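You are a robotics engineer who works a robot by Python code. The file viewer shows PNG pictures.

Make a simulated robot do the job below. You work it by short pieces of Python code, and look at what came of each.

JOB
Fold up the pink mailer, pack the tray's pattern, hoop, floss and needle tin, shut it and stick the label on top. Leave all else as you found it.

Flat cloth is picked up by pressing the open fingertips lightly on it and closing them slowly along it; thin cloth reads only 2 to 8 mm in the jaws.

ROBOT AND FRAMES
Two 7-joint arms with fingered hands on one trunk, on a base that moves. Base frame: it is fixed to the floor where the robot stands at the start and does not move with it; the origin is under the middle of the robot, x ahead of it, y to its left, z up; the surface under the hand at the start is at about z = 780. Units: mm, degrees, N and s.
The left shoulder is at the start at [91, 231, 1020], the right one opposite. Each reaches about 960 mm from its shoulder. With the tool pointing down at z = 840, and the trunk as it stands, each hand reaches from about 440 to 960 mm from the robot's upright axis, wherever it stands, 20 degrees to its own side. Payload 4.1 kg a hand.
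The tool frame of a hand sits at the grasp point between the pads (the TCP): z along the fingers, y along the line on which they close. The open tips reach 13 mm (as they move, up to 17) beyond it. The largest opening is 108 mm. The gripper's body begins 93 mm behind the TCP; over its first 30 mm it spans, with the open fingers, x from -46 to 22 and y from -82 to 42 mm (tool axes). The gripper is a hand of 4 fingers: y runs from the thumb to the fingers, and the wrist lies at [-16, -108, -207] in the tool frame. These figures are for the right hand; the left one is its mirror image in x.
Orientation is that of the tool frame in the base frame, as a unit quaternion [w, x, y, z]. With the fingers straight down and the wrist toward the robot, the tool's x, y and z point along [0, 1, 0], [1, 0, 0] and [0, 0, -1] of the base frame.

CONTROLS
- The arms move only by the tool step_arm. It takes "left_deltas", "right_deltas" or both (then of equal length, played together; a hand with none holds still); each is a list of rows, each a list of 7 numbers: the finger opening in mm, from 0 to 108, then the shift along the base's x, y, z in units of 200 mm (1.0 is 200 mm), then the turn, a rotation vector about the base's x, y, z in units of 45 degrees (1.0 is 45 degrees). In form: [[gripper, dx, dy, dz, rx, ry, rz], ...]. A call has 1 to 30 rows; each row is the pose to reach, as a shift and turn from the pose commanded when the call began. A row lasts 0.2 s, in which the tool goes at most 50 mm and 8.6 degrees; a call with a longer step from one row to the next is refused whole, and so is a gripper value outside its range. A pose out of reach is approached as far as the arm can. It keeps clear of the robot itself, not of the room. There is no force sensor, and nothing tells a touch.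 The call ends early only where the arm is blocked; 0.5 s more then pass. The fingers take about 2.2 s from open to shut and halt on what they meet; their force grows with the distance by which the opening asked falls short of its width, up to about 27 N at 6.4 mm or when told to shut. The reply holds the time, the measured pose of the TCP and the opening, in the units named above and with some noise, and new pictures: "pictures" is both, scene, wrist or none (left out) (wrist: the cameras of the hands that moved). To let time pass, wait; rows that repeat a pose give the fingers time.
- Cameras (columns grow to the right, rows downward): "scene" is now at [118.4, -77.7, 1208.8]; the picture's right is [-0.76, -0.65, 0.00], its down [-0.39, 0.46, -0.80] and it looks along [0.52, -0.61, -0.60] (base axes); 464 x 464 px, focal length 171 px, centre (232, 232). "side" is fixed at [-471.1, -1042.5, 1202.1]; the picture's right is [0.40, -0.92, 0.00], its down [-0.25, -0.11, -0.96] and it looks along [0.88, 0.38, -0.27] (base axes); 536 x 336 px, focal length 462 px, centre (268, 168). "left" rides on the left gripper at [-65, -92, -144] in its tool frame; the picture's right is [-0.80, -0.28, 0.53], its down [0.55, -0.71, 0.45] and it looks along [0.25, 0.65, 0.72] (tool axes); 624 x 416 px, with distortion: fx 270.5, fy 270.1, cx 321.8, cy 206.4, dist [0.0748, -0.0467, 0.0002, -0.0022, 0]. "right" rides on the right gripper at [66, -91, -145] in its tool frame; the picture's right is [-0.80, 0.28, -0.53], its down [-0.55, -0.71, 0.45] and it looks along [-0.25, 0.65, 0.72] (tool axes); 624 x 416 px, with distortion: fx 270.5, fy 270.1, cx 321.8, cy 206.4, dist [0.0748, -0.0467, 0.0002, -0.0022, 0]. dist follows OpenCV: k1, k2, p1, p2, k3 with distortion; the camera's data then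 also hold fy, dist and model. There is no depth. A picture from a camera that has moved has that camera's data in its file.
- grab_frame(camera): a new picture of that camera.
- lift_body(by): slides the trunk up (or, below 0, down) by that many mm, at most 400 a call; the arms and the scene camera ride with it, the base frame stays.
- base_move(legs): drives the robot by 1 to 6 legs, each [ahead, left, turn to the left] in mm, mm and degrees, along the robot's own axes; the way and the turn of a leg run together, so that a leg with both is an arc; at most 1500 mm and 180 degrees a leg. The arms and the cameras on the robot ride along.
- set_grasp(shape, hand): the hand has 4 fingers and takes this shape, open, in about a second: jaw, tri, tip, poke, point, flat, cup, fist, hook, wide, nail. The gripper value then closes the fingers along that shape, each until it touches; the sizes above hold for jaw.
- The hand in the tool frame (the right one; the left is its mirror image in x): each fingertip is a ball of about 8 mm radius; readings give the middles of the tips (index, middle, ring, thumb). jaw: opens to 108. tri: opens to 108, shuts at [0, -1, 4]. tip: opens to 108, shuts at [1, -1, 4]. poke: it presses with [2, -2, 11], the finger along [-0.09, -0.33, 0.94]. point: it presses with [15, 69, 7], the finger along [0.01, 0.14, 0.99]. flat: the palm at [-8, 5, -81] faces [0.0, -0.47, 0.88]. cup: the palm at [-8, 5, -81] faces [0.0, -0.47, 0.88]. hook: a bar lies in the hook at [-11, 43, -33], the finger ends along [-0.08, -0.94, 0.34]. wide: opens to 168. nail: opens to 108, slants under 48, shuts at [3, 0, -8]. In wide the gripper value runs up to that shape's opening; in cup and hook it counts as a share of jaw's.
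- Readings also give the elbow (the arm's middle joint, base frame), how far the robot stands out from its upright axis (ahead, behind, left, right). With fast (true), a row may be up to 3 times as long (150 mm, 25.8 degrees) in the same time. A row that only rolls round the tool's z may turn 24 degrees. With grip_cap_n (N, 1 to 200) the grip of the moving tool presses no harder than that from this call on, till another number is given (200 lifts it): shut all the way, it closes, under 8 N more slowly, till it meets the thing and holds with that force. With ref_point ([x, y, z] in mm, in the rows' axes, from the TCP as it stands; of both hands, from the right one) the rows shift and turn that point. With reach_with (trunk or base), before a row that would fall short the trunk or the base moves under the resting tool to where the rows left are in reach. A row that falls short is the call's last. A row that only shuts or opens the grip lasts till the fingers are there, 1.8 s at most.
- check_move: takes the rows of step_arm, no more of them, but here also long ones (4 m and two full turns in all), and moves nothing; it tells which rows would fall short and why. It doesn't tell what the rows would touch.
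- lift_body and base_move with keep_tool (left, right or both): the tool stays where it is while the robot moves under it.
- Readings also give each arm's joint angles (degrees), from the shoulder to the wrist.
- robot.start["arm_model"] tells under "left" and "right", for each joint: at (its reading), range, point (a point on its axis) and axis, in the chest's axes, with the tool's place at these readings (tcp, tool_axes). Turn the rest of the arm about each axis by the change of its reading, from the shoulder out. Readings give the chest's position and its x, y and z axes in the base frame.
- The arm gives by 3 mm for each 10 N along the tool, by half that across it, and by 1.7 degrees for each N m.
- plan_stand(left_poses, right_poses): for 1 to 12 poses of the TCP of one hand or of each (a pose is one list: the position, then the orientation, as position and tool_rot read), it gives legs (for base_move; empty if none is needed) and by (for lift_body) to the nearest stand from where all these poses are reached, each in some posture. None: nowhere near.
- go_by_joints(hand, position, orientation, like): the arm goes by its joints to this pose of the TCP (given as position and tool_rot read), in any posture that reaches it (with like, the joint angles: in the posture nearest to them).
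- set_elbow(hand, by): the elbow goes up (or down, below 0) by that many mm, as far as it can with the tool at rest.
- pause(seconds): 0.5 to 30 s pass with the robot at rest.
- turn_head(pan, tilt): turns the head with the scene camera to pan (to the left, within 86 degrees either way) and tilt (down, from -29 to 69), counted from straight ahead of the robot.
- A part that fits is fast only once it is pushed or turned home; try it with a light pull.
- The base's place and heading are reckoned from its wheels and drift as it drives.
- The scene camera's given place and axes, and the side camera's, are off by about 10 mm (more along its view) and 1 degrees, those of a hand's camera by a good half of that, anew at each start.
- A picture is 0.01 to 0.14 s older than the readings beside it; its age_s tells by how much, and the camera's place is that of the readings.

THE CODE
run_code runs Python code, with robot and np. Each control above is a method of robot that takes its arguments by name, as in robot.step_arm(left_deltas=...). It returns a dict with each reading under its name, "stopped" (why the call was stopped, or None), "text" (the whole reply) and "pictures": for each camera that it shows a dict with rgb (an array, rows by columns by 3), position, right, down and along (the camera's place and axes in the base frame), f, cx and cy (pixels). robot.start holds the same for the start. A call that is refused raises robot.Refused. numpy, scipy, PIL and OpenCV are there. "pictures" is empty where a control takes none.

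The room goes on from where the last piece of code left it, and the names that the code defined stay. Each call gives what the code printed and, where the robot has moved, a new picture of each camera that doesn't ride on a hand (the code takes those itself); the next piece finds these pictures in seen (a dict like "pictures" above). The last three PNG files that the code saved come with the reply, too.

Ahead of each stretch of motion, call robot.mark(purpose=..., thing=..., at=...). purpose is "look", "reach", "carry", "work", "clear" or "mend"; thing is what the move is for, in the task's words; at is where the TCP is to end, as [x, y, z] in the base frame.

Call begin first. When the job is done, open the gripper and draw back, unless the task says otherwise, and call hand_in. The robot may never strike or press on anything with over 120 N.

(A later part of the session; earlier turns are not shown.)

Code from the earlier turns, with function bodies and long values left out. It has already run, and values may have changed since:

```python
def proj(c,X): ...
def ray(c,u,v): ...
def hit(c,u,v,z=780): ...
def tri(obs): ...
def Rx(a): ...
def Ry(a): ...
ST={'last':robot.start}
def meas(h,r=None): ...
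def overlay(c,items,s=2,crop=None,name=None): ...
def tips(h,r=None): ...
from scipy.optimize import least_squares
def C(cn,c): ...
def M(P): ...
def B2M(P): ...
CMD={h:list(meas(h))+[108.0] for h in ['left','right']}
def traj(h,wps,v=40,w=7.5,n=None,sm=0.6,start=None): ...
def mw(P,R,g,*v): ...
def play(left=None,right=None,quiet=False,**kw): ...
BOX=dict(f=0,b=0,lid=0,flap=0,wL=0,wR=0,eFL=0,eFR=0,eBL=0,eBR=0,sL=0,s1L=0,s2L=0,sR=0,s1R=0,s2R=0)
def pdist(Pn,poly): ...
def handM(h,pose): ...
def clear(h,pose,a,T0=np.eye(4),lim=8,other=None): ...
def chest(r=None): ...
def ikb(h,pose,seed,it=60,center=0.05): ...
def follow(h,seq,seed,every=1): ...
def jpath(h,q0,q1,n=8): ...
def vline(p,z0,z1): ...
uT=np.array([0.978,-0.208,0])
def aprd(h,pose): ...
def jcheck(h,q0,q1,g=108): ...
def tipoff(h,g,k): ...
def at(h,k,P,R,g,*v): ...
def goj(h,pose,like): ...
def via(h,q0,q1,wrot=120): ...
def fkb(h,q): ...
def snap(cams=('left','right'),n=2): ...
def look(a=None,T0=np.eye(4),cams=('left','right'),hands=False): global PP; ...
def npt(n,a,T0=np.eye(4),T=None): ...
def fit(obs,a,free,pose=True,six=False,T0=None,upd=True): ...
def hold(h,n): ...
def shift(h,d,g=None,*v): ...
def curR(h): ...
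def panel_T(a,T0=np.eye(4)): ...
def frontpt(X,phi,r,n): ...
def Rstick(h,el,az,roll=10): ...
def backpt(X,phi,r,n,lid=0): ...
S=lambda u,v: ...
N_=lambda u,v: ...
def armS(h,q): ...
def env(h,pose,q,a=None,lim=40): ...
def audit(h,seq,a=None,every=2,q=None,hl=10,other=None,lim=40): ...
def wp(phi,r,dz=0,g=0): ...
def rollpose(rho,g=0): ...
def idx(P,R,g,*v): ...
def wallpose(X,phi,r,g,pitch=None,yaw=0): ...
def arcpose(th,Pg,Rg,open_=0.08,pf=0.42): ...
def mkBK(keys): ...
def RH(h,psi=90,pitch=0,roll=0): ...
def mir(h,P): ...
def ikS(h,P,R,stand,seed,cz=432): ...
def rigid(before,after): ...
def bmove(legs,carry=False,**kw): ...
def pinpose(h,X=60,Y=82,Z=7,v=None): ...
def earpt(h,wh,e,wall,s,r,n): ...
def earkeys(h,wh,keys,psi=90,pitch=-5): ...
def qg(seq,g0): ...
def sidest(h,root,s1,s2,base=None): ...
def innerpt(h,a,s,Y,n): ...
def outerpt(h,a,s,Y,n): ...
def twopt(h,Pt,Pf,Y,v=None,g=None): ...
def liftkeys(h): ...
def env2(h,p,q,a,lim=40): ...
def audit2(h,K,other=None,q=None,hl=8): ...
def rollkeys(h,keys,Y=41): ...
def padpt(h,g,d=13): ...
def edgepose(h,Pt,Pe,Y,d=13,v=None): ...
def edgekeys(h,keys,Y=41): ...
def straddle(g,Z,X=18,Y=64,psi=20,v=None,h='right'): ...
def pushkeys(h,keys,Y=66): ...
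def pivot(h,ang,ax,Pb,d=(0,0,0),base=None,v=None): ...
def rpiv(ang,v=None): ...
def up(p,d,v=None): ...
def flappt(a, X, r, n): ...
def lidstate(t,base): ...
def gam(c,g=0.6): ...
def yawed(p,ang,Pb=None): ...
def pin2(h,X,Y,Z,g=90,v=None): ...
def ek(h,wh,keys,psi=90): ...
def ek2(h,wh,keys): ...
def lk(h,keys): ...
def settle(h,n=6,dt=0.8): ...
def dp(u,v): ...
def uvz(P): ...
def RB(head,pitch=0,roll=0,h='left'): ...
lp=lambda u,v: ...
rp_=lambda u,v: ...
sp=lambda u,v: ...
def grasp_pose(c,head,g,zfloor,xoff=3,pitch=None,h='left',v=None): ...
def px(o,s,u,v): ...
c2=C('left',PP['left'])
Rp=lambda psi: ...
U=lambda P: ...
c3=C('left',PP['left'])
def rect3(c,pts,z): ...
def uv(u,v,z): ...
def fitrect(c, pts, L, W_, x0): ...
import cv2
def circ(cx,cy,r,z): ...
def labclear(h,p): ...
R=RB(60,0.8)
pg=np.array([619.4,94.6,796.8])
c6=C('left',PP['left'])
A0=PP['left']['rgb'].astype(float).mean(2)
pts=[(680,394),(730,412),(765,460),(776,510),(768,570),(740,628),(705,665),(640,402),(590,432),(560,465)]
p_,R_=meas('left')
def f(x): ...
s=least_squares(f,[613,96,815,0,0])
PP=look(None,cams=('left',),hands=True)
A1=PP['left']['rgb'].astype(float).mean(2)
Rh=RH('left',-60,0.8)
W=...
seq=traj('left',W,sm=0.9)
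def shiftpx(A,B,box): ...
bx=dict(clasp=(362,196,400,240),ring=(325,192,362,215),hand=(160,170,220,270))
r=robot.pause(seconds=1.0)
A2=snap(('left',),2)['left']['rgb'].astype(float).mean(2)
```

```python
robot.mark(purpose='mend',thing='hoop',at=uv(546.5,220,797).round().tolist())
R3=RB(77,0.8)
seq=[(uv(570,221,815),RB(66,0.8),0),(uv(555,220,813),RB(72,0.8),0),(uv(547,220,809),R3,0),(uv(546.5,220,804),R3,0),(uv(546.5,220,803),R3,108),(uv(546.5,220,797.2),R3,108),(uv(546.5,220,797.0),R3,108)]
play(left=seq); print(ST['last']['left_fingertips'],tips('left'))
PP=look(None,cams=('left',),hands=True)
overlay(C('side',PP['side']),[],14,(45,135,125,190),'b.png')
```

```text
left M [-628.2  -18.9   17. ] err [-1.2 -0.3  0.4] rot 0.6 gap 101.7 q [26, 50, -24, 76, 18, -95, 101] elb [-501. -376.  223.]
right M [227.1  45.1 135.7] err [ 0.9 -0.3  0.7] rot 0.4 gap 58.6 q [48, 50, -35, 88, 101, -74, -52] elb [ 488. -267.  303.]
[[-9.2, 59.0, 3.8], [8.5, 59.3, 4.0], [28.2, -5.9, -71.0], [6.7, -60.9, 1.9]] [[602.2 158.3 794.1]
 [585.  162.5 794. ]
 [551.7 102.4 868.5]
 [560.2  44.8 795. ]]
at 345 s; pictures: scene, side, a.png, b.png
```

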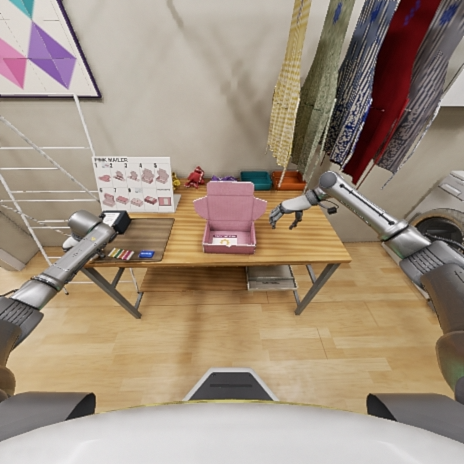

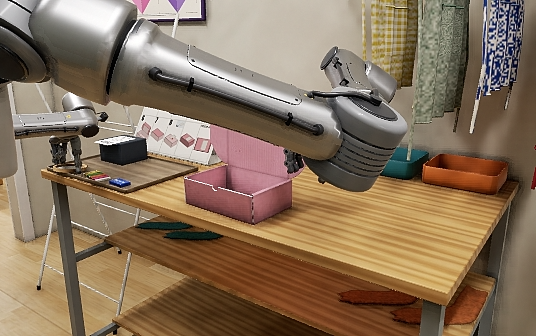

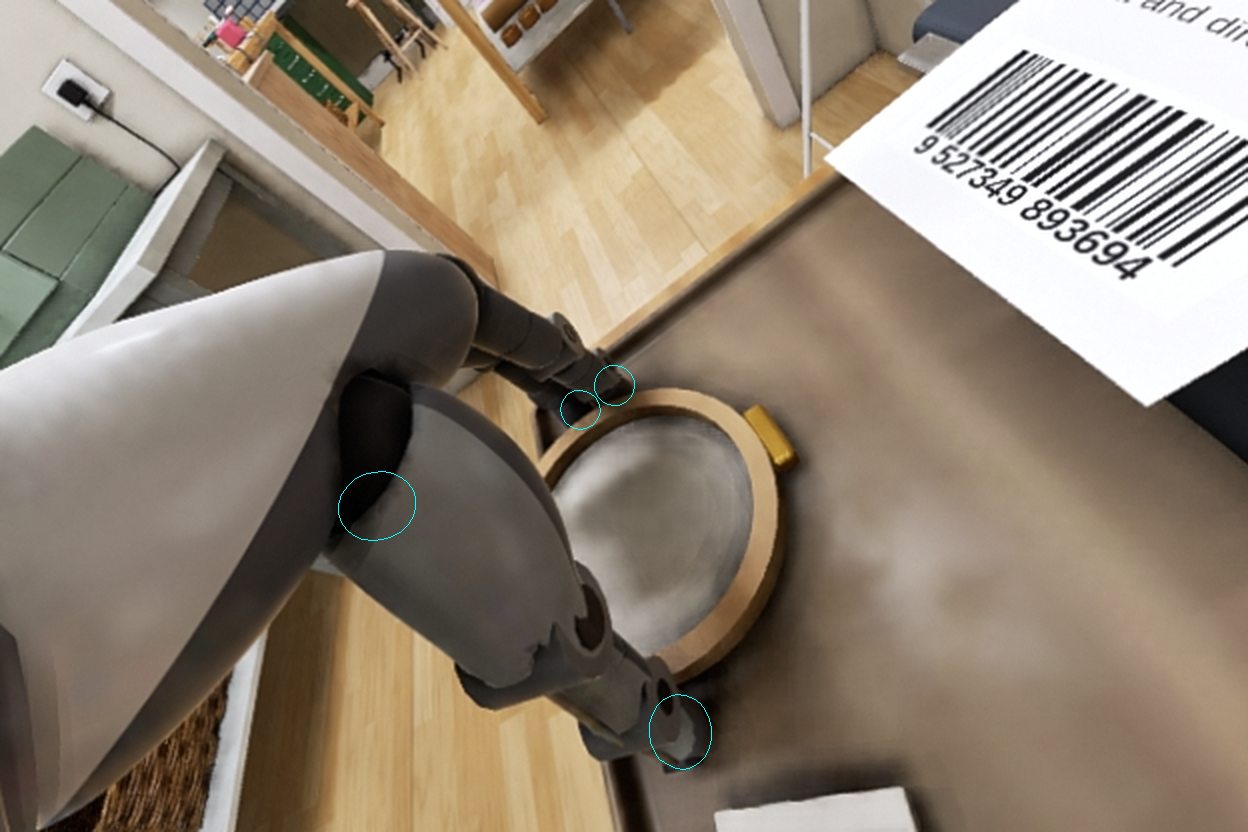

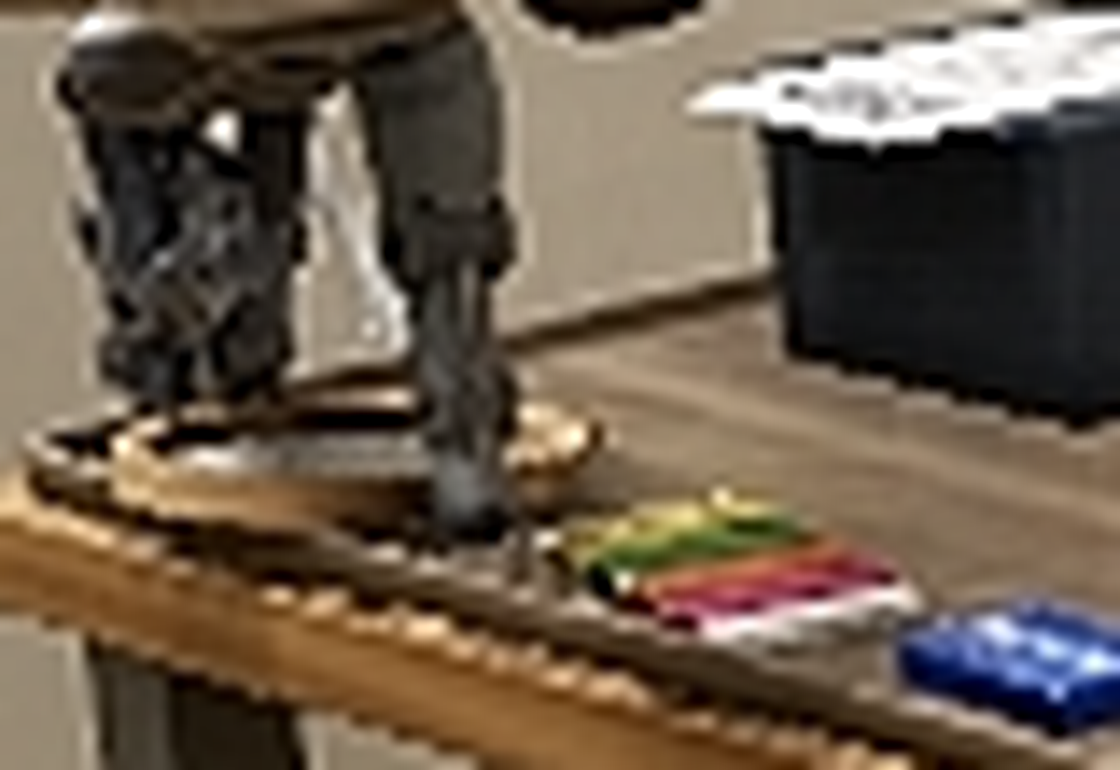

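```python
PLAB2=PP['left']; c7=C('left',PP['left'])
def fithoop(cc,pts,x0):
    def f(x):
        n=Rx(x[3])@Ry(x[4])@np.array([0,0,1.]); o=[]
        for u,v in pts:
            d=ray(cc,u/2,v/2); X=cc['position']+d*((x[:3]-cc['position'])@n)/(d@n); o.append(np.linalg.norm(X-x[:3])-49.5)
        return np.r_[o,x[3:]*0.02]
    s=least_squares(f,x0); p_,R_=meas('left'); print(s.x,uvz(s.x[:3]),s.fun.std().round(2),'in tool',(s.x[:3]-p_)@R_); return s.x
x=fithoop(c7,[(675,388),(725,404),(763,450),(778,505),(770,565),(742,625),(705,665),(680,680),(630,394),(580,425),(545,458)],[580,100,800,0,0])
Cc=x[:3]+(circ(0,0,49.5,0))@(Rx(x[3])@Ry(x[4])).T
overlay(c7,[('line',Cc,(0,255,0))],7,(260,180,410,355),'a.png')
print([uvz(hit(c7,u/2,v/2,792)) for u,v in [(903,787),(715,812)]])
```

```text
[578.7 100.  801.    0.3   2.3] [545.1 218.2 801. ] 0.38 in tool [ 0.9 -2.9 -3.6]
[array([582. , 132.8, 792. ]), array([539.4, 142.7, 792. ])]
at 345 s; pictures: a.png
```

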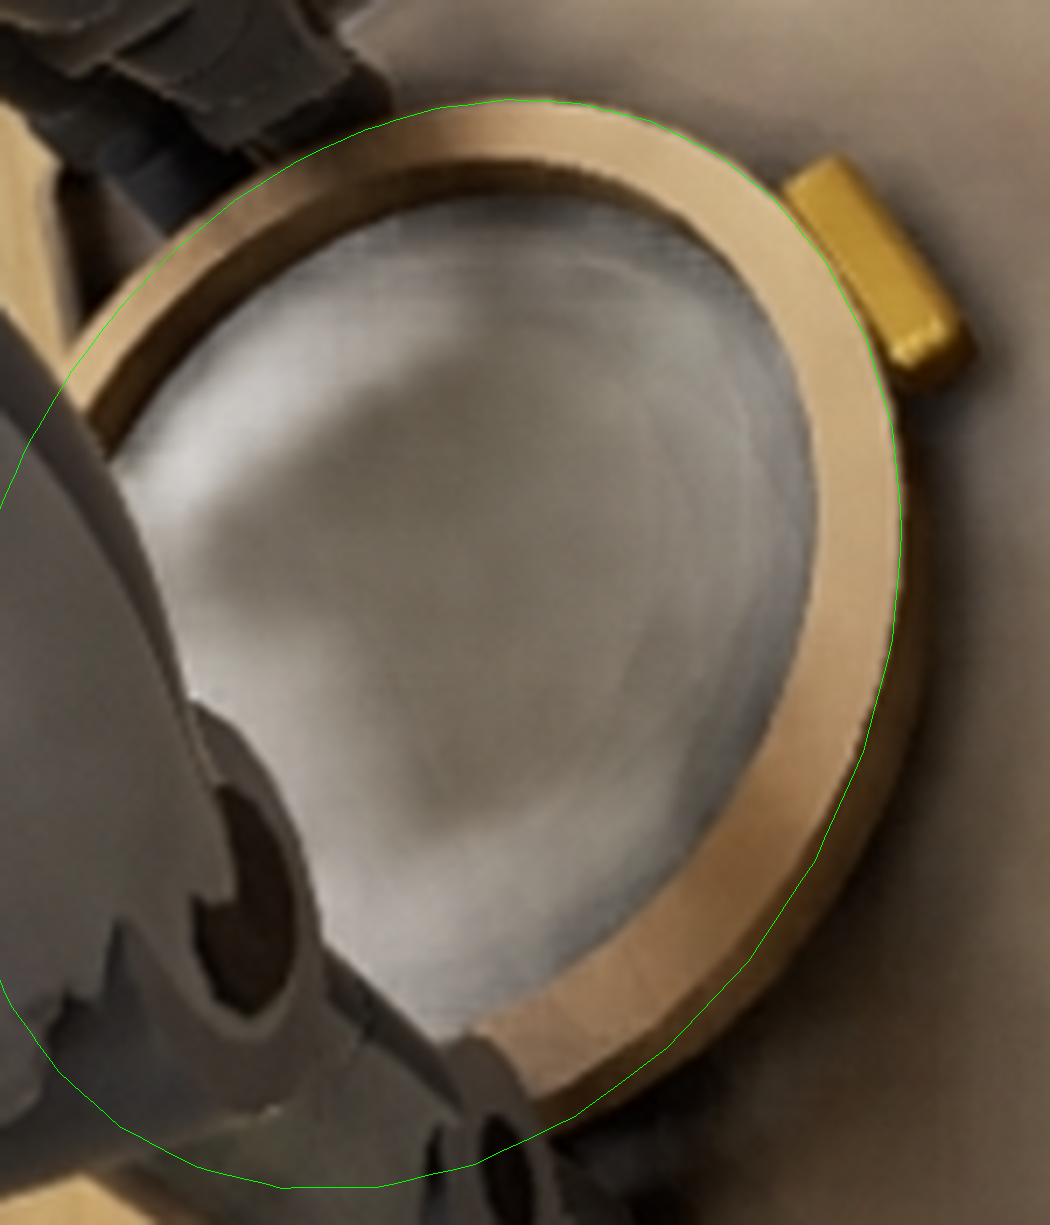

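```python
robot.mark(purpose='reach',thing='hoop',at=uv(548,218.5,797).round().tolist())
pg=uv(548,218.5,796.8)
play(left=[(pg,R3,108),(pg,R3,0)],grip_cap_n=7,quiet=True); print(ST['last']['left_finger_gap'],ST['last']['left_fingertips'],tips('left'))
robot.mark(purpose='carry',thing='hoop',at=M((-22,75,24)).round().tolist())
play(left=[(pg+uT*z*0.3+[0,0,z],R3,0) for z in (0,0,2,6,12,20)]); print(ST['last']['left_finger_gap'],ST['last']['left_fingertips'])
A1=snap(('left',),2)['left']['rgb'].astype(float).mean(2)
r=robot.pause(seconds=1.0); ST['last']=r; print(r['left_finger_gap'],r['left_fingertips'])
PP=look(None,cams=('left',),hands=True); A2=PP['left']['rgb'].astype(float).mean(2)
print({k:shiftpx(A1,A2,b) for k,b in bx.items()})
```

```text
97.4 [[-9.0, 55.8, 4.7], [9.3, 56.0, 3.9], [26.7, -8.0, -60.5], [7.0, -55.1, 2.9]] [[601.2 151.9 794.1]
 [583.4 156.1 795. ]
 [552.6  96.8 858.9]
 [561.1  47.2 794.9]]
left M [-624.8  -12.5   35.5] err [ 0.9 -1.5 -0.9] rot 0.6 gap 92.9 q [27, 50, -23, 76, 19, -97, 100] elb [-496. -368.  226.]
right M [227.   45.2 135.6] err [ 0.8 -0.1  0.6] rot 0.4 gap 58.6 q [48, 50, -35, 88, 101, -74, -52] elb [ 488. -267.  303.]
92.9 [[-10.0, 55.0, 3.7], [9.3, 56.0, 3.9], [27.8, -5.5, -71.5], [6.0, -53.5, 3.2]]
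92.5 [[-10.0, 55.0, 3.7], [9.3, 56.0, 3.9], [27.8, -5.5, -71.5], [5.6, -52.5, 3.1]]
{'clasp': array([0. , 0.1]), 'ring': array([0.1, 0.1]), 'hand': array([-0.1, -0. ])}
at 349 s; pictures: scene, side, a.png
```

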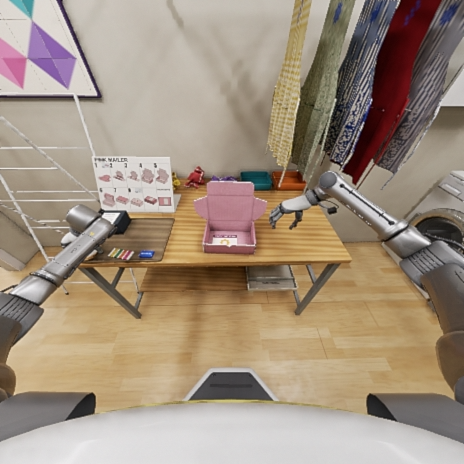

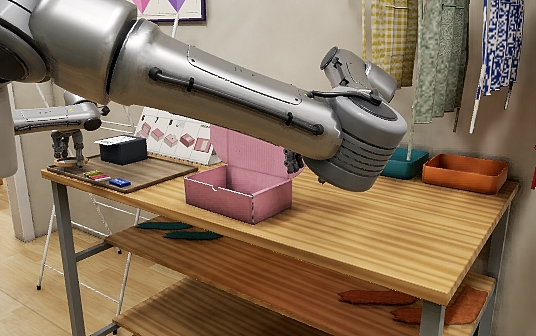

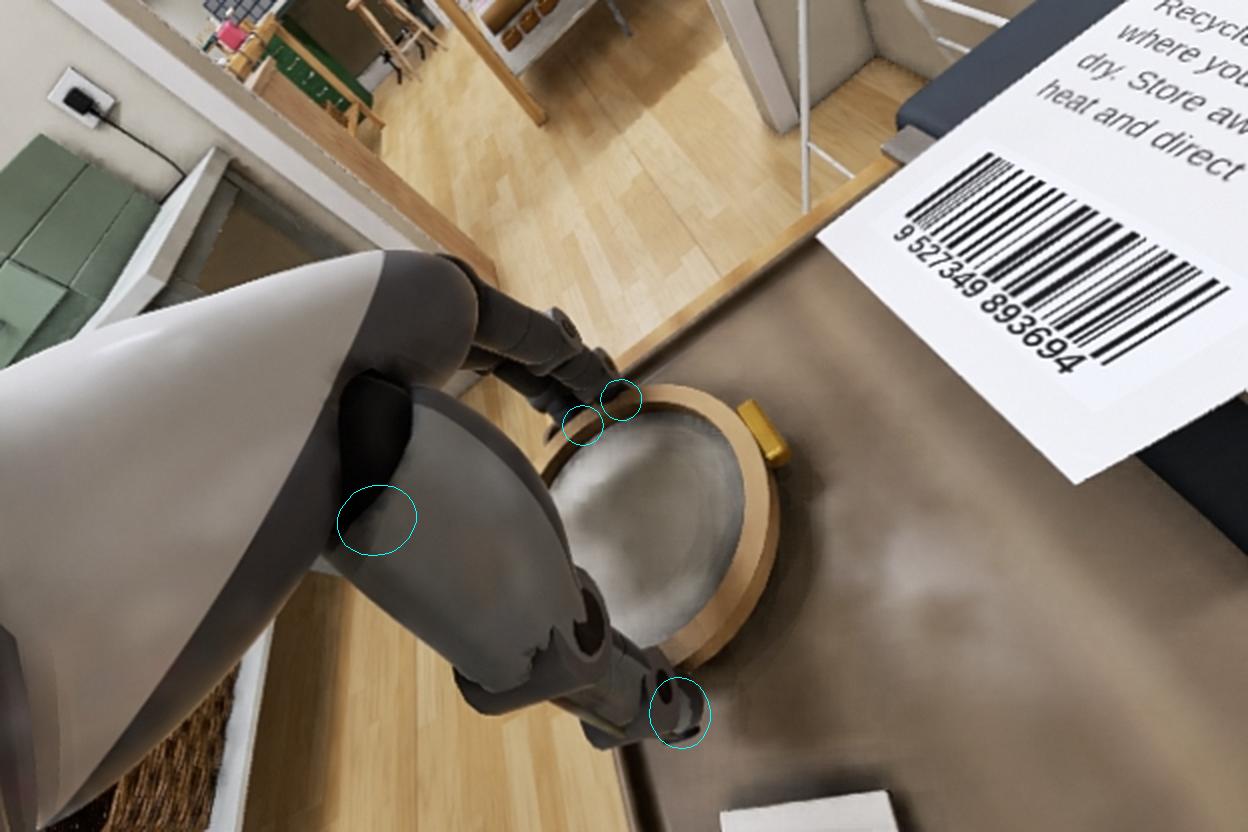

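```python
Rh=RH('left',-60,0.8,2.5)
W=[(uv(560,200,850),RB(74,0.8,1),0,20),(uv(566,110,885),RB(66,0.8,2),0,32),(uv(575,-100,895),RB(52,0.8,2.5),0,40),mw((-130,66,116),Rh,0,38),mw((-24,74,106),Rh,0,28),mw((-24,75,70),Rh,0,22),mw((-24,75,36),Rh,0,18),mw((-24,75,22.0),Rh,0,6)]
seq=traj('left',W,sm=0.9); lc=[labclear('left',(p,R_,100))[1] for p,R_,g in seq[:10]]; print(len(seq),lc)
assert min(lc)>25
play(left=seq)
print(ST['last']['left_fingertips'],B2M(tips('left')))
PP=look(BOX,cams=('left','right'))
```

```text
27 [77, 73, 67, 60, 53, 48, 47, 69, 102, 136]
left M [-22.7  75.2  22.1] err [1.3 0.2 0.1] rot 0.5 gap 92.1 q [69, 17, -85, 76, 46, -99, 138] elb [-229. -174.  310.]
right M [227.2  46.8 134.9] err [ 1.   1.5 -0.1] rot 0.4 gap 58.6 q [48, 50, -35, 89, 101, -74, -51] elb [ 489. -270.  305.]
[[-9.1, 54.9, 4.1], [9.3, 56.0, 3.9], [27.8, -5.5, -71.5], [6.4, -53.9, 1.9]] [[-65.9 110.4  18.9]
 [-75.9  95.   18.4]
 [-32.5  45.6  92.4]
 [ 21.   43.1  19.5]]
at 356 s; pictures: scene, side, a.png, b.png
```

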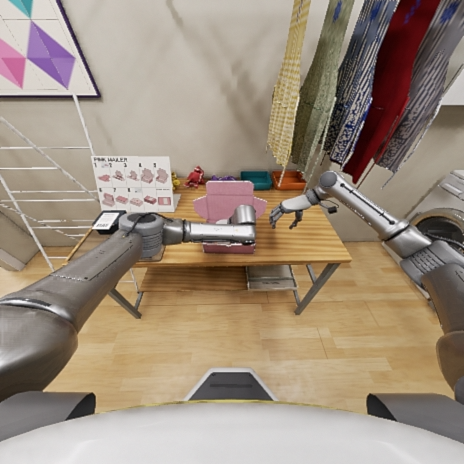

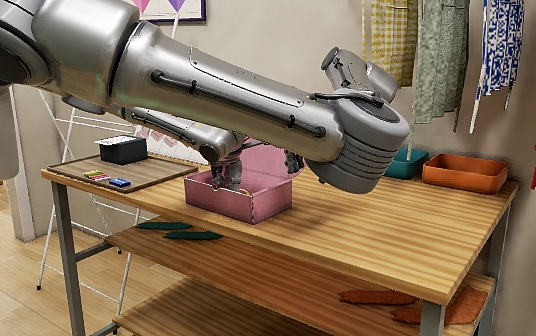

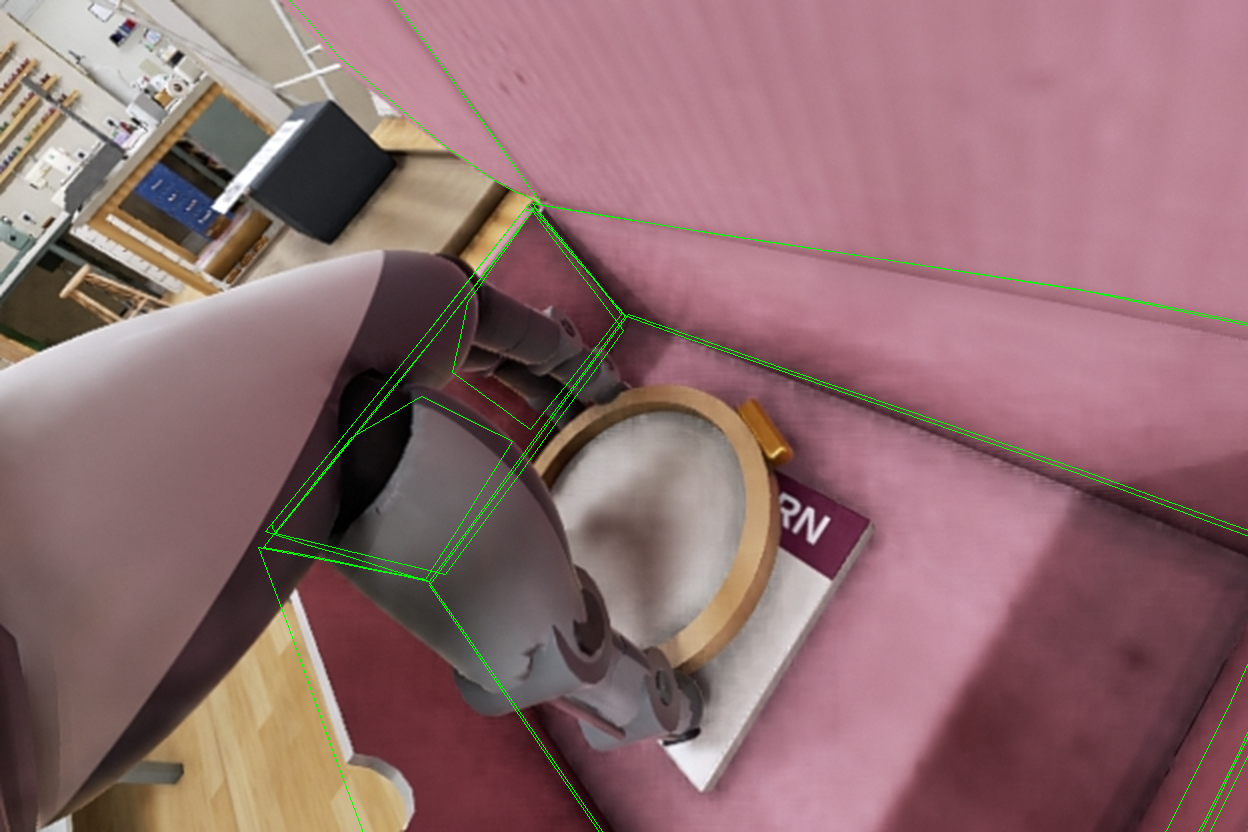

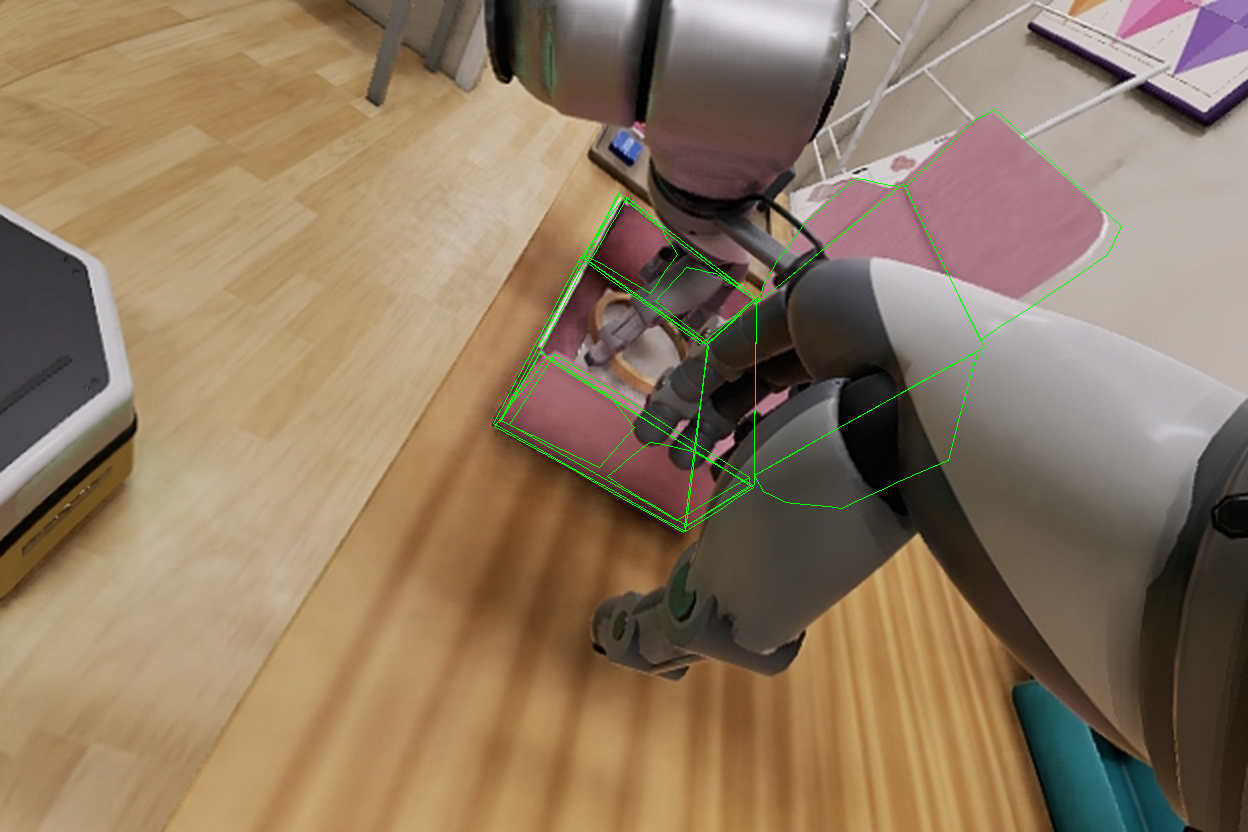

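```python
overlay(c3,[],9,(125,285,245,416),'a.png'); overlay(c7,[],7,(290,360,480,416),'b.png'); overlay(c2,[],9,(125,285,245,416),'c.png')
```

```text
at 356 s; pictures: a.png, b.png, c.png
```

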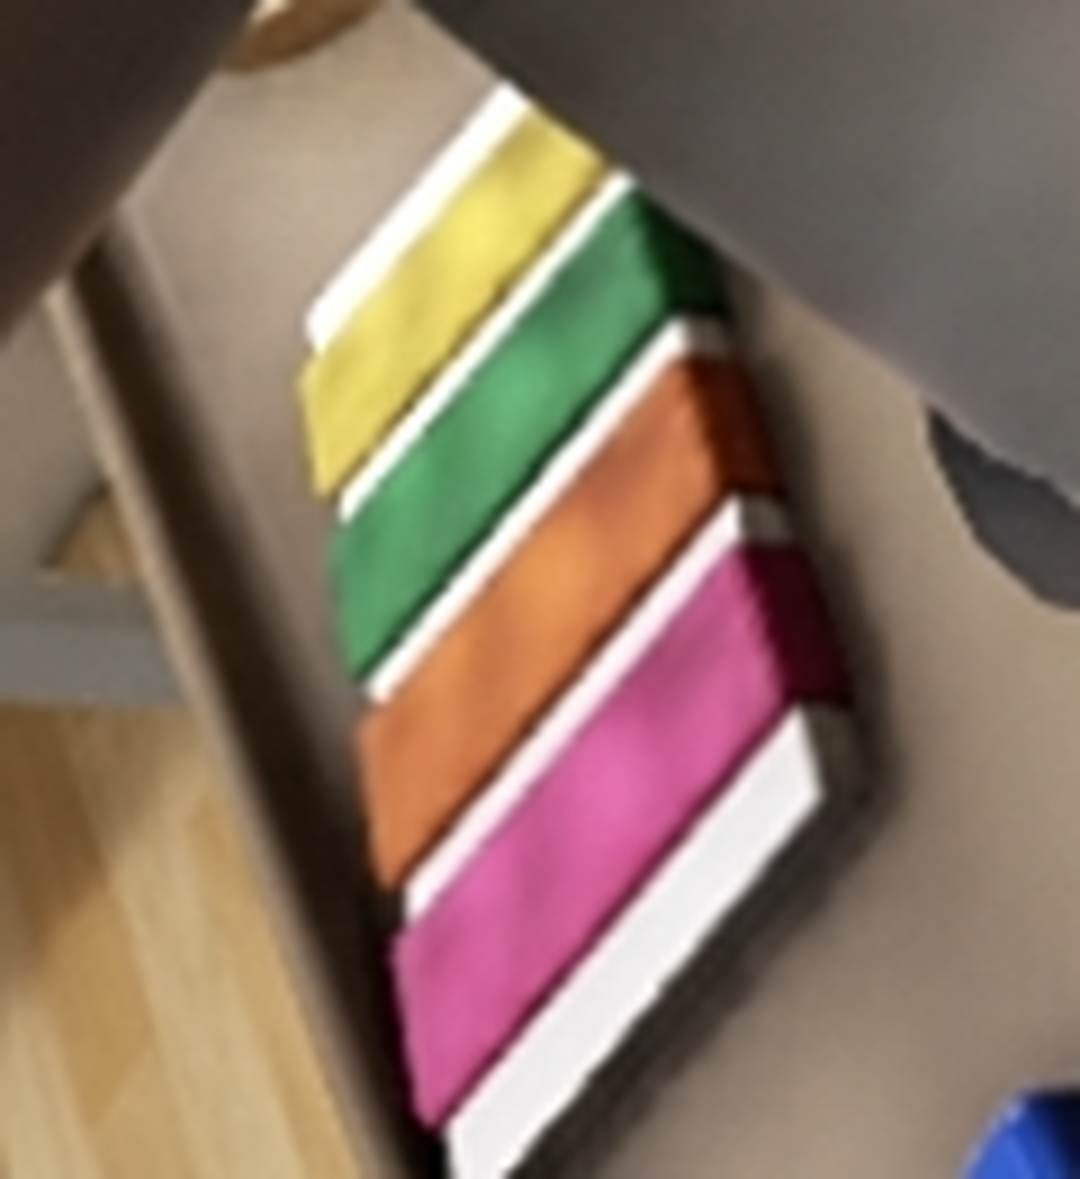

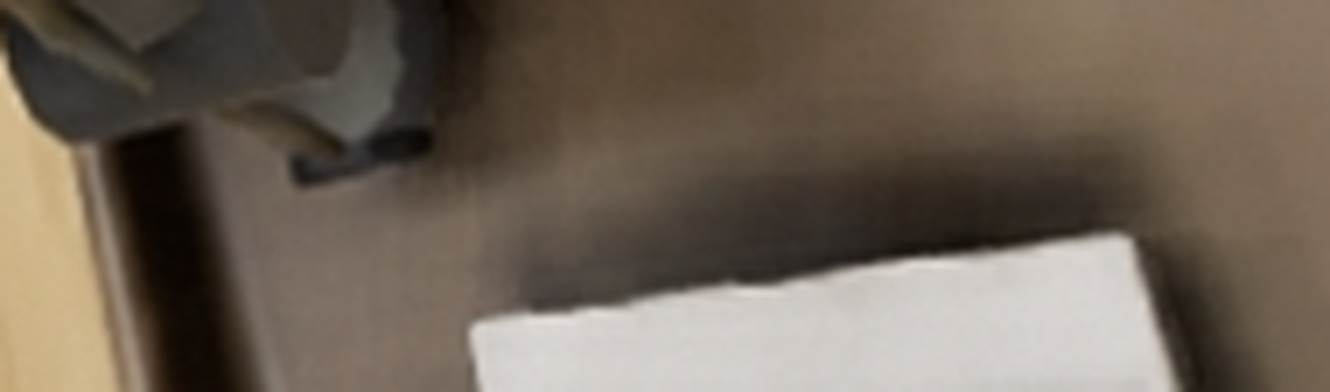

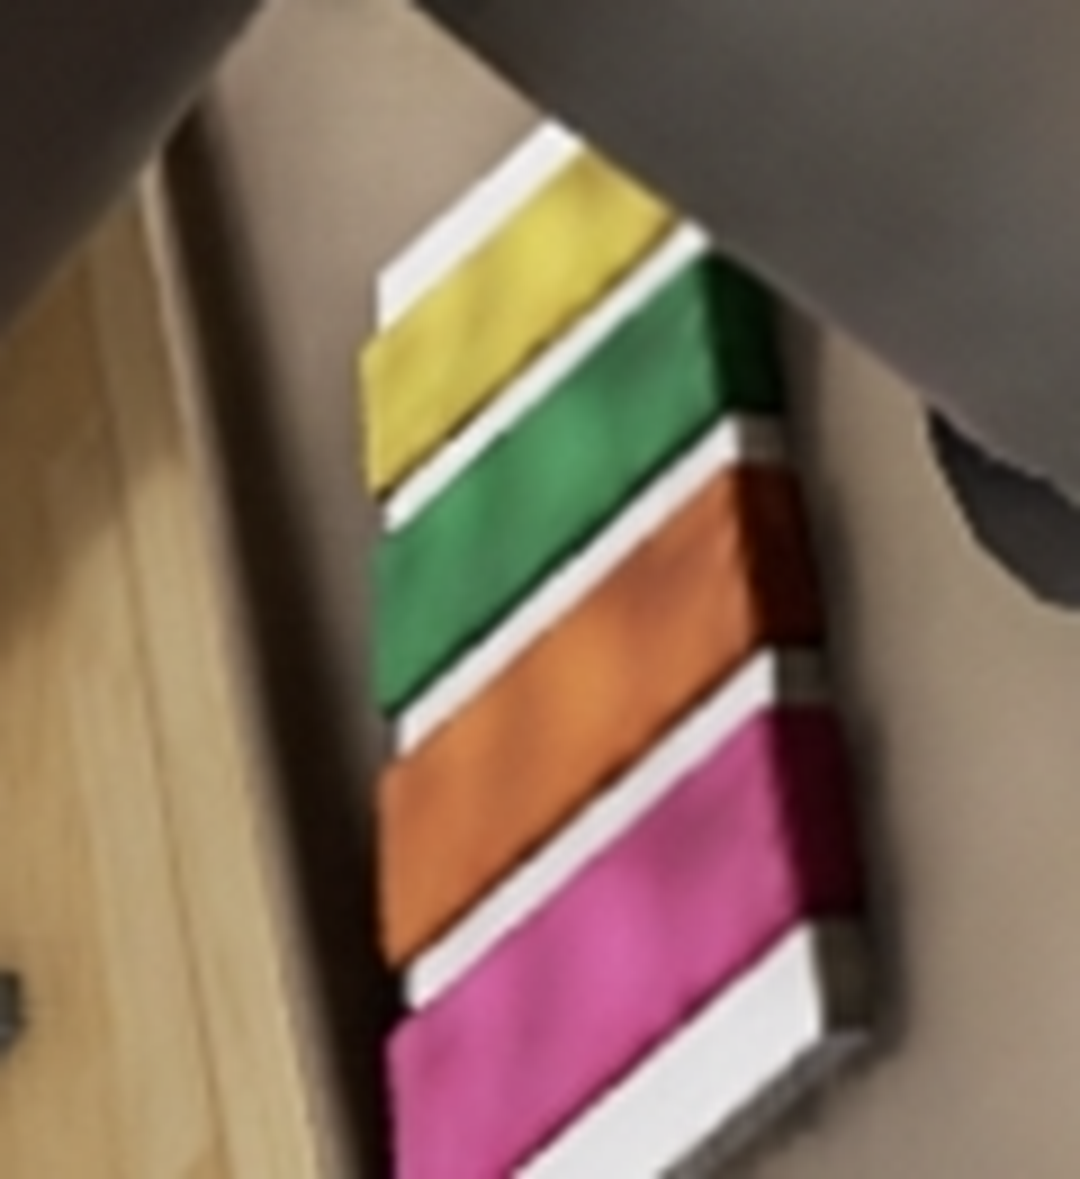

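```python
o=(125,285)
FLc=tri([(c3,*px(o,9,305,320)),(c2,*px(o,9,378,275)),(c7,*px((290,360),7,470,324))]); print(FLc,uvz(FLc[0]))
BRc=tri([(c3,*px(o,9,822,797)),(c2,*px(o,9,820,1037))]); print(BRc,uvz(BRc[0]))
for z in (792,794,796):
    print(z,[uvz(hit(cc,*px(o,9,u,v),z)) for cc,u,v in [(c3,305,320),(c2,378,275),(c3,822,797),(c2,820,1037),(c3,447,1130)]],uvz(hit(c7,*px((290,360),7,470,324),z)),uvz(hit(c7,*px((290,360),7,1130,235),z)))
P=hit(c2,*px(o,9,820,1037),794)
for t in (6,7,8,9,10): print(t,(proj(c2,P-[0,0,t])-o)*9)
print('rim inner top',[uvz(hit(c7,*px((290,360),7,u,v),793)) for u,v in [(105,150),(160,385)]],[uvz(hit(c3,*px(o,9,u,v),793)) for u,v in [(65,290),(400,1150)]],'foot',[uvz(hit(c7,*px((290,360),7,u,v),786)) for u,v in [(195,130),(255,385)]])
```

```text
(array([557.2,  27.9, 789.9]), [array([-0.1, -0.1]), array([-0.7,  1. ]), array([ 1.5, -1.6])]) [539.2 143.2 789.9]
(array([554.9, -79.4, 788.5]), [array([-0.2,  0. ]), array([ 0.3, -0.1])]) [559.2  37.8 788.5]
792 [array([540.9, 139.5, 792. ]), array([542.3, 140.4, 792. ]), array([561.8,  34.1, 792. ]), array([562.1,  35.4, 792. ]), array([520.6,  51.8, 792. ])] [539.2 142.6 792. ] [581.9 132.8 792. ]
794 [array([542.6, 136.1, 794. ]), array([544.4, 137.6, 794. ]), array([563.2,  32.1, 794. ]), array([563.8,  33.9, 794. ]), array([522.5,  49.6, 794. ])] [540.2 142.4 794. ] [582.3 132.7 794. ]
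796 [array([544.2, 132.8, 796. ]), array([546.4, 134.8, 796. ]), array([564.5,  30.1, 796. ]), array([565.6,  32.4, 796. ]), array([524.4,  47.4, 796. ])] [541.2 142.2 796. ] [582.7 132.6 796. ]
6 [ 883.8 1031.2]
7 [ 894.1 1030.4]
8 [ 904.4 1029.5]
9 [ 914.5 1028.7]
10 [ 924.6 1027.8]
rim inner top [array([514.6, 162.2, 793. ]), array([514.8, 147.3, 793. ])] [array([517.2, 185.8, 793. ]), array([516.9,  54.4, 793. ])] foot [array([518.5, 162.1, 786. ]), array([518.1, 145.7, 786. ])]
at 356 s; pictures: none, as the robot has not moved
```

```python
Rf=RB(-24.4,0.5)
rel=mw((-24,75,21.0),Rh,105)
W=[mw((-24,75,36),Rh,105,14),mw((-27,72,74),RH('left',-58,0.8,1),105,30),mw((-55,62,108),RH('left',-52),105,36),mw((-230,30,104),RH('left',-25),18,46),(uv(550,40,850),RB(-20,0.5),18,44),(uv(550,86,818),Rf,18,24),(uv(550,89,802.2),Rf,18,9)]
seq=traj('left',W,sm=0.8,start=rel); seq=[(p,R_,105 if B2M(p)[0]>-40 else 18) for p,R_,g in seq]
print(len(seq),[labclear('left',s)[1] for s in seq[-10:]])
audit2('left',[(s,BOX) for s in seq[::3]+[seq[-1]]],other=CMD['right'],hl=8)
drag=traj('left',[(uv(578,74,802.2),Rf,18,10),(uv(578,74,803),Rf,18,10),(uv(578,74,822),Rf,18,10)],sm=0.3,start=seq[-1]); print(len(drag),[labclear('left',(p,R_,108)) for p,R_,g in drag[-1:]])
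```

```text
23 [223, 186, 149, 114, 86, 65, 52, 46, 45, 45]
[-24.  75.  28.] 105 [70, 16, -85, 76, 46, -99, 138]  {'tbl/thumb': 16} {'s2L/ring': 6.5}
[-45.  66.  91.] 18 [76, 25, -87, 89, 52, -101, 136]  {} {}
[-108.   52.  107.] 18 [76, 38, -90, 103, 50, -95, 129]  {} {}
[-172.   41.  105.] 18 [73, 49, -90, 111, 42, -87, 120]  {} {}
[-246.   27.  101.] 18 [66, 61, -87, 116, 35, -75, 106]  {} {}
[-366.    5.   82.] 18 [56, 78, -85, 114, 31, -48, 84]  {} {}
[-466.   -9.   56.] 18 [51, 85, -87, 104, 39, -23, 61]  {'tray/index': 21} {}
[-495.  -11.   26.] 18 [48, 83, -87, 98, 44, -16, 53]  {'tray/index': -8, 'tbl/index': 13} {}
[-496.  -11.   22.] 18 [46, 83, -84, 98, 45, -17, 50]  {'tray/index': -8, 'tbl/index': 9} {}
6 [('ring', 37)]
at 356 s; pictures: none, as the robot has not moved
```

```python
robot.mark(purpose='clear',thing='hoop',at=M((-55,62,108)).round().tolist())
play(left=[(rel[0],rel[1],0),rel,rel],quiet=True); print(ST['last']['left_finger_gap'])
robot.mark(purpose='reach',thing='floss',at=seq[-1][0].round().tolist())
play(left=seq,grip_cap_n=20); print(ST['last']['left_fingertips'],tips('left'))
PP=look(None,cams=('left','right'),hands=True)
```

```text
101.7
left M [-495.3  -11.1   27.8] err [ 0.9 -0.4  6. ] rot 0.2 gap 18.9 q [54, 84, -97, 97, 37, -12, 62] elb [-581. -389.  439.]
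right M [226.4  46.4 136.1] err [0.1 1.1 1.1] rot 0.4 gap 58.6 q [48, 49, -35, 88, 101, -74, -52] elb [ 488. -269.  303.]
[[-9.2, 16.5, 4.1], [8.9, 16.7, 3.7], [27.7, -7.8, -58.7], [0.5, -16.7, 2.6]] [[567.1 -43.3 804.2]
 [574.7 -26.9 804.6]
 [559.8   0.6 866.8]
 [540.8 -20.8 805.5]]
at 363 s; pictures: scene, side, a.png, b.png
```

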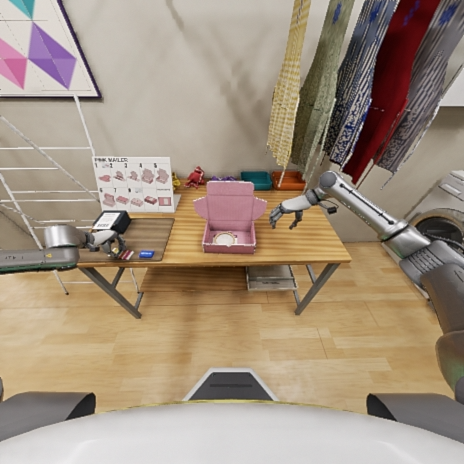

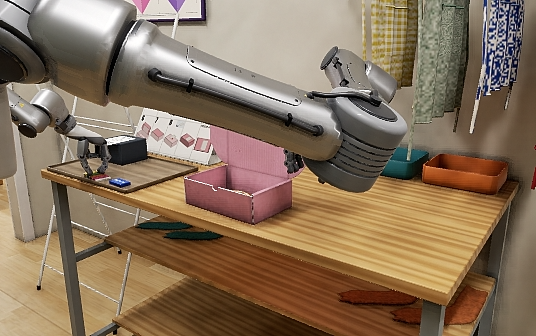

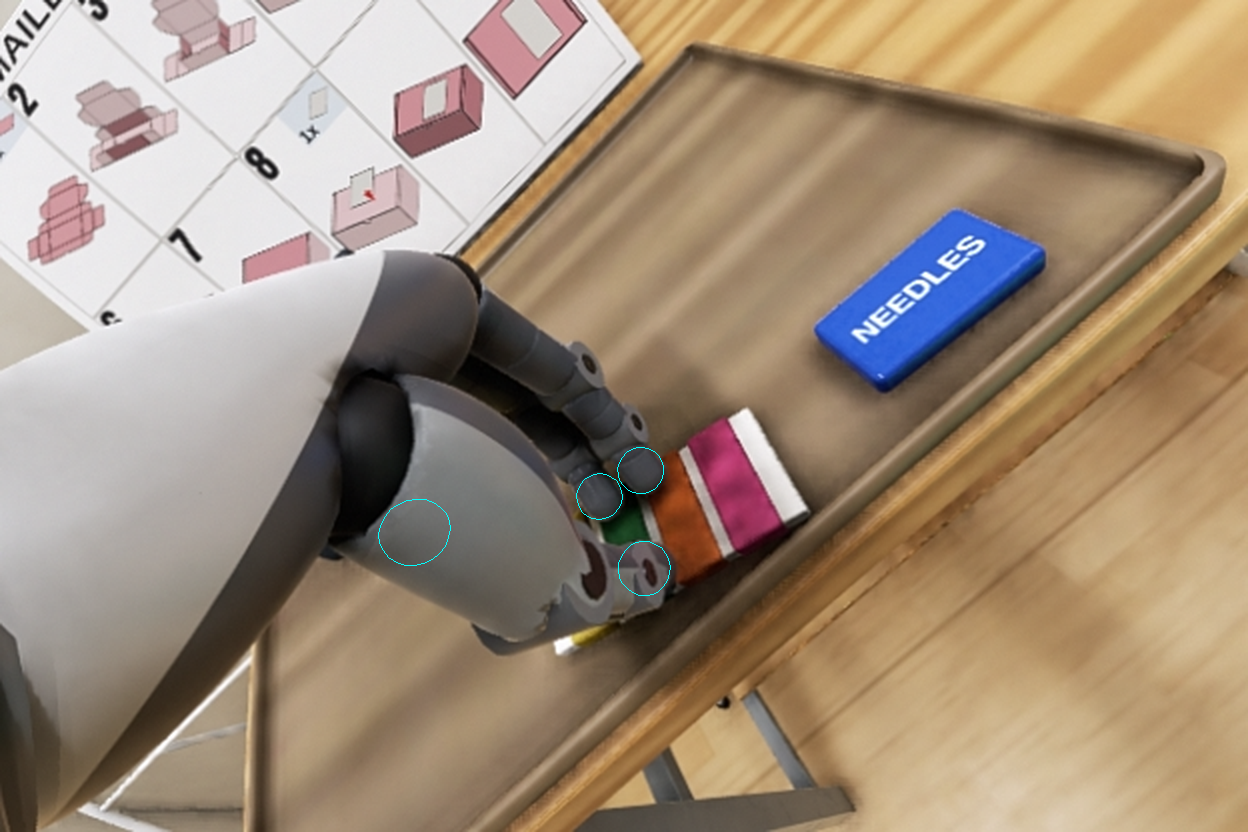

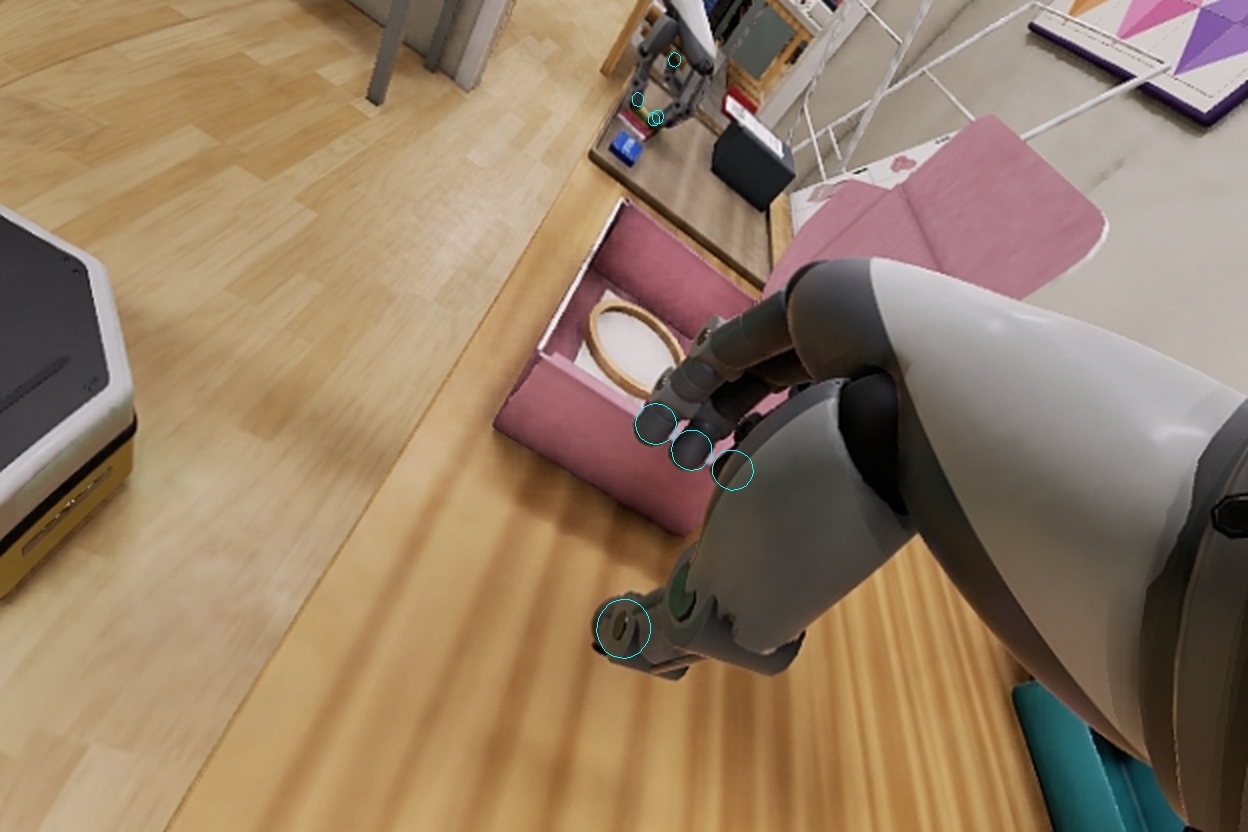

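```python
c8=C('left',PP['left']); print(PP['left']['position'], meas('left')[0]+meas('left')[1]@np.array([-65,-92,-144]))
print(ST['last']['text'][:900])
overlay(c8,[],7,(265,190,425,340),'a.png'); overlay(c8,[],8,(395,90,535,210),'b.png')
print(tri([(c3,*px(o,9,822,797)),(c2,*px(o,9,820,1037)),(c8,746/2,409/2)]))
print(tri([(c3,*px(o,9,305,320)),(c7,*px((290,360),7,470,324)),(c8,557/2,652/2)]))
```

```text
[443.3 -49.4 952.7] [444.5 -49.  951.7]
time_s: 362.7
left_position: [555.8, -28.1, 808.2]
left_tool_rot: [0.003, 0.84, 0.543, 0.001]
left_finger_gap: 18.9
left_shape: tri
left_fingertips: [[-9.2, 16.5, 4.1], [8.9, 16.7, 3.7], [27.7, -7.8, -58.7], [0.5, -16.7, 2.6]]
left_joint angles: [54.4, 83.8, -96.8, 97.0, 36.9, -12.2, 61.8]
left_elbow: [209.5, 145.9, 1218.9]
right_position: [438.2, -742.5, 916.5]
right_tool_rot: [0.01, 0.155, 0.986, 0.066]
right_finger_gap: 58.6
right_shape: jaw
right_fingertips: [[8.5, 38.0, 3.7], [-9.9, 37.7, 4.0], [-28.0, 37.9, 0.0], [-4.4, -38.4, 2.2]]
right_joint angles: [48.2, 49.4, -35.3, 88.1, 100.8, -74.2, -51.6]
right_elbow: [69.1, -921.1, 1083.4]
left joints allow a turn about the tool's z of: [110.0, -160.0]
trunk travel left (down, up): [-719.0, 221.0]
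robot x, y, heading: [-157.6, -374.4, -13.9]
stands out: [727.0, 289.0, 666.0, 562.0]
chest position: [-154.9, -373.9, 1212.8]
chest axes: [[0
(array([556.6, -82.7, 791.6]), [array([-0.1, -0.5]), array([0.3, 1.2]), array([-0.6,  0.2])])
(array([557.9,  25.2, 791.7]), [array([-0.3, -0.2]), array([4. , 3.8]), array([-1.6,  2.8])])
at 363 s; pictures: a.png, b.png
```

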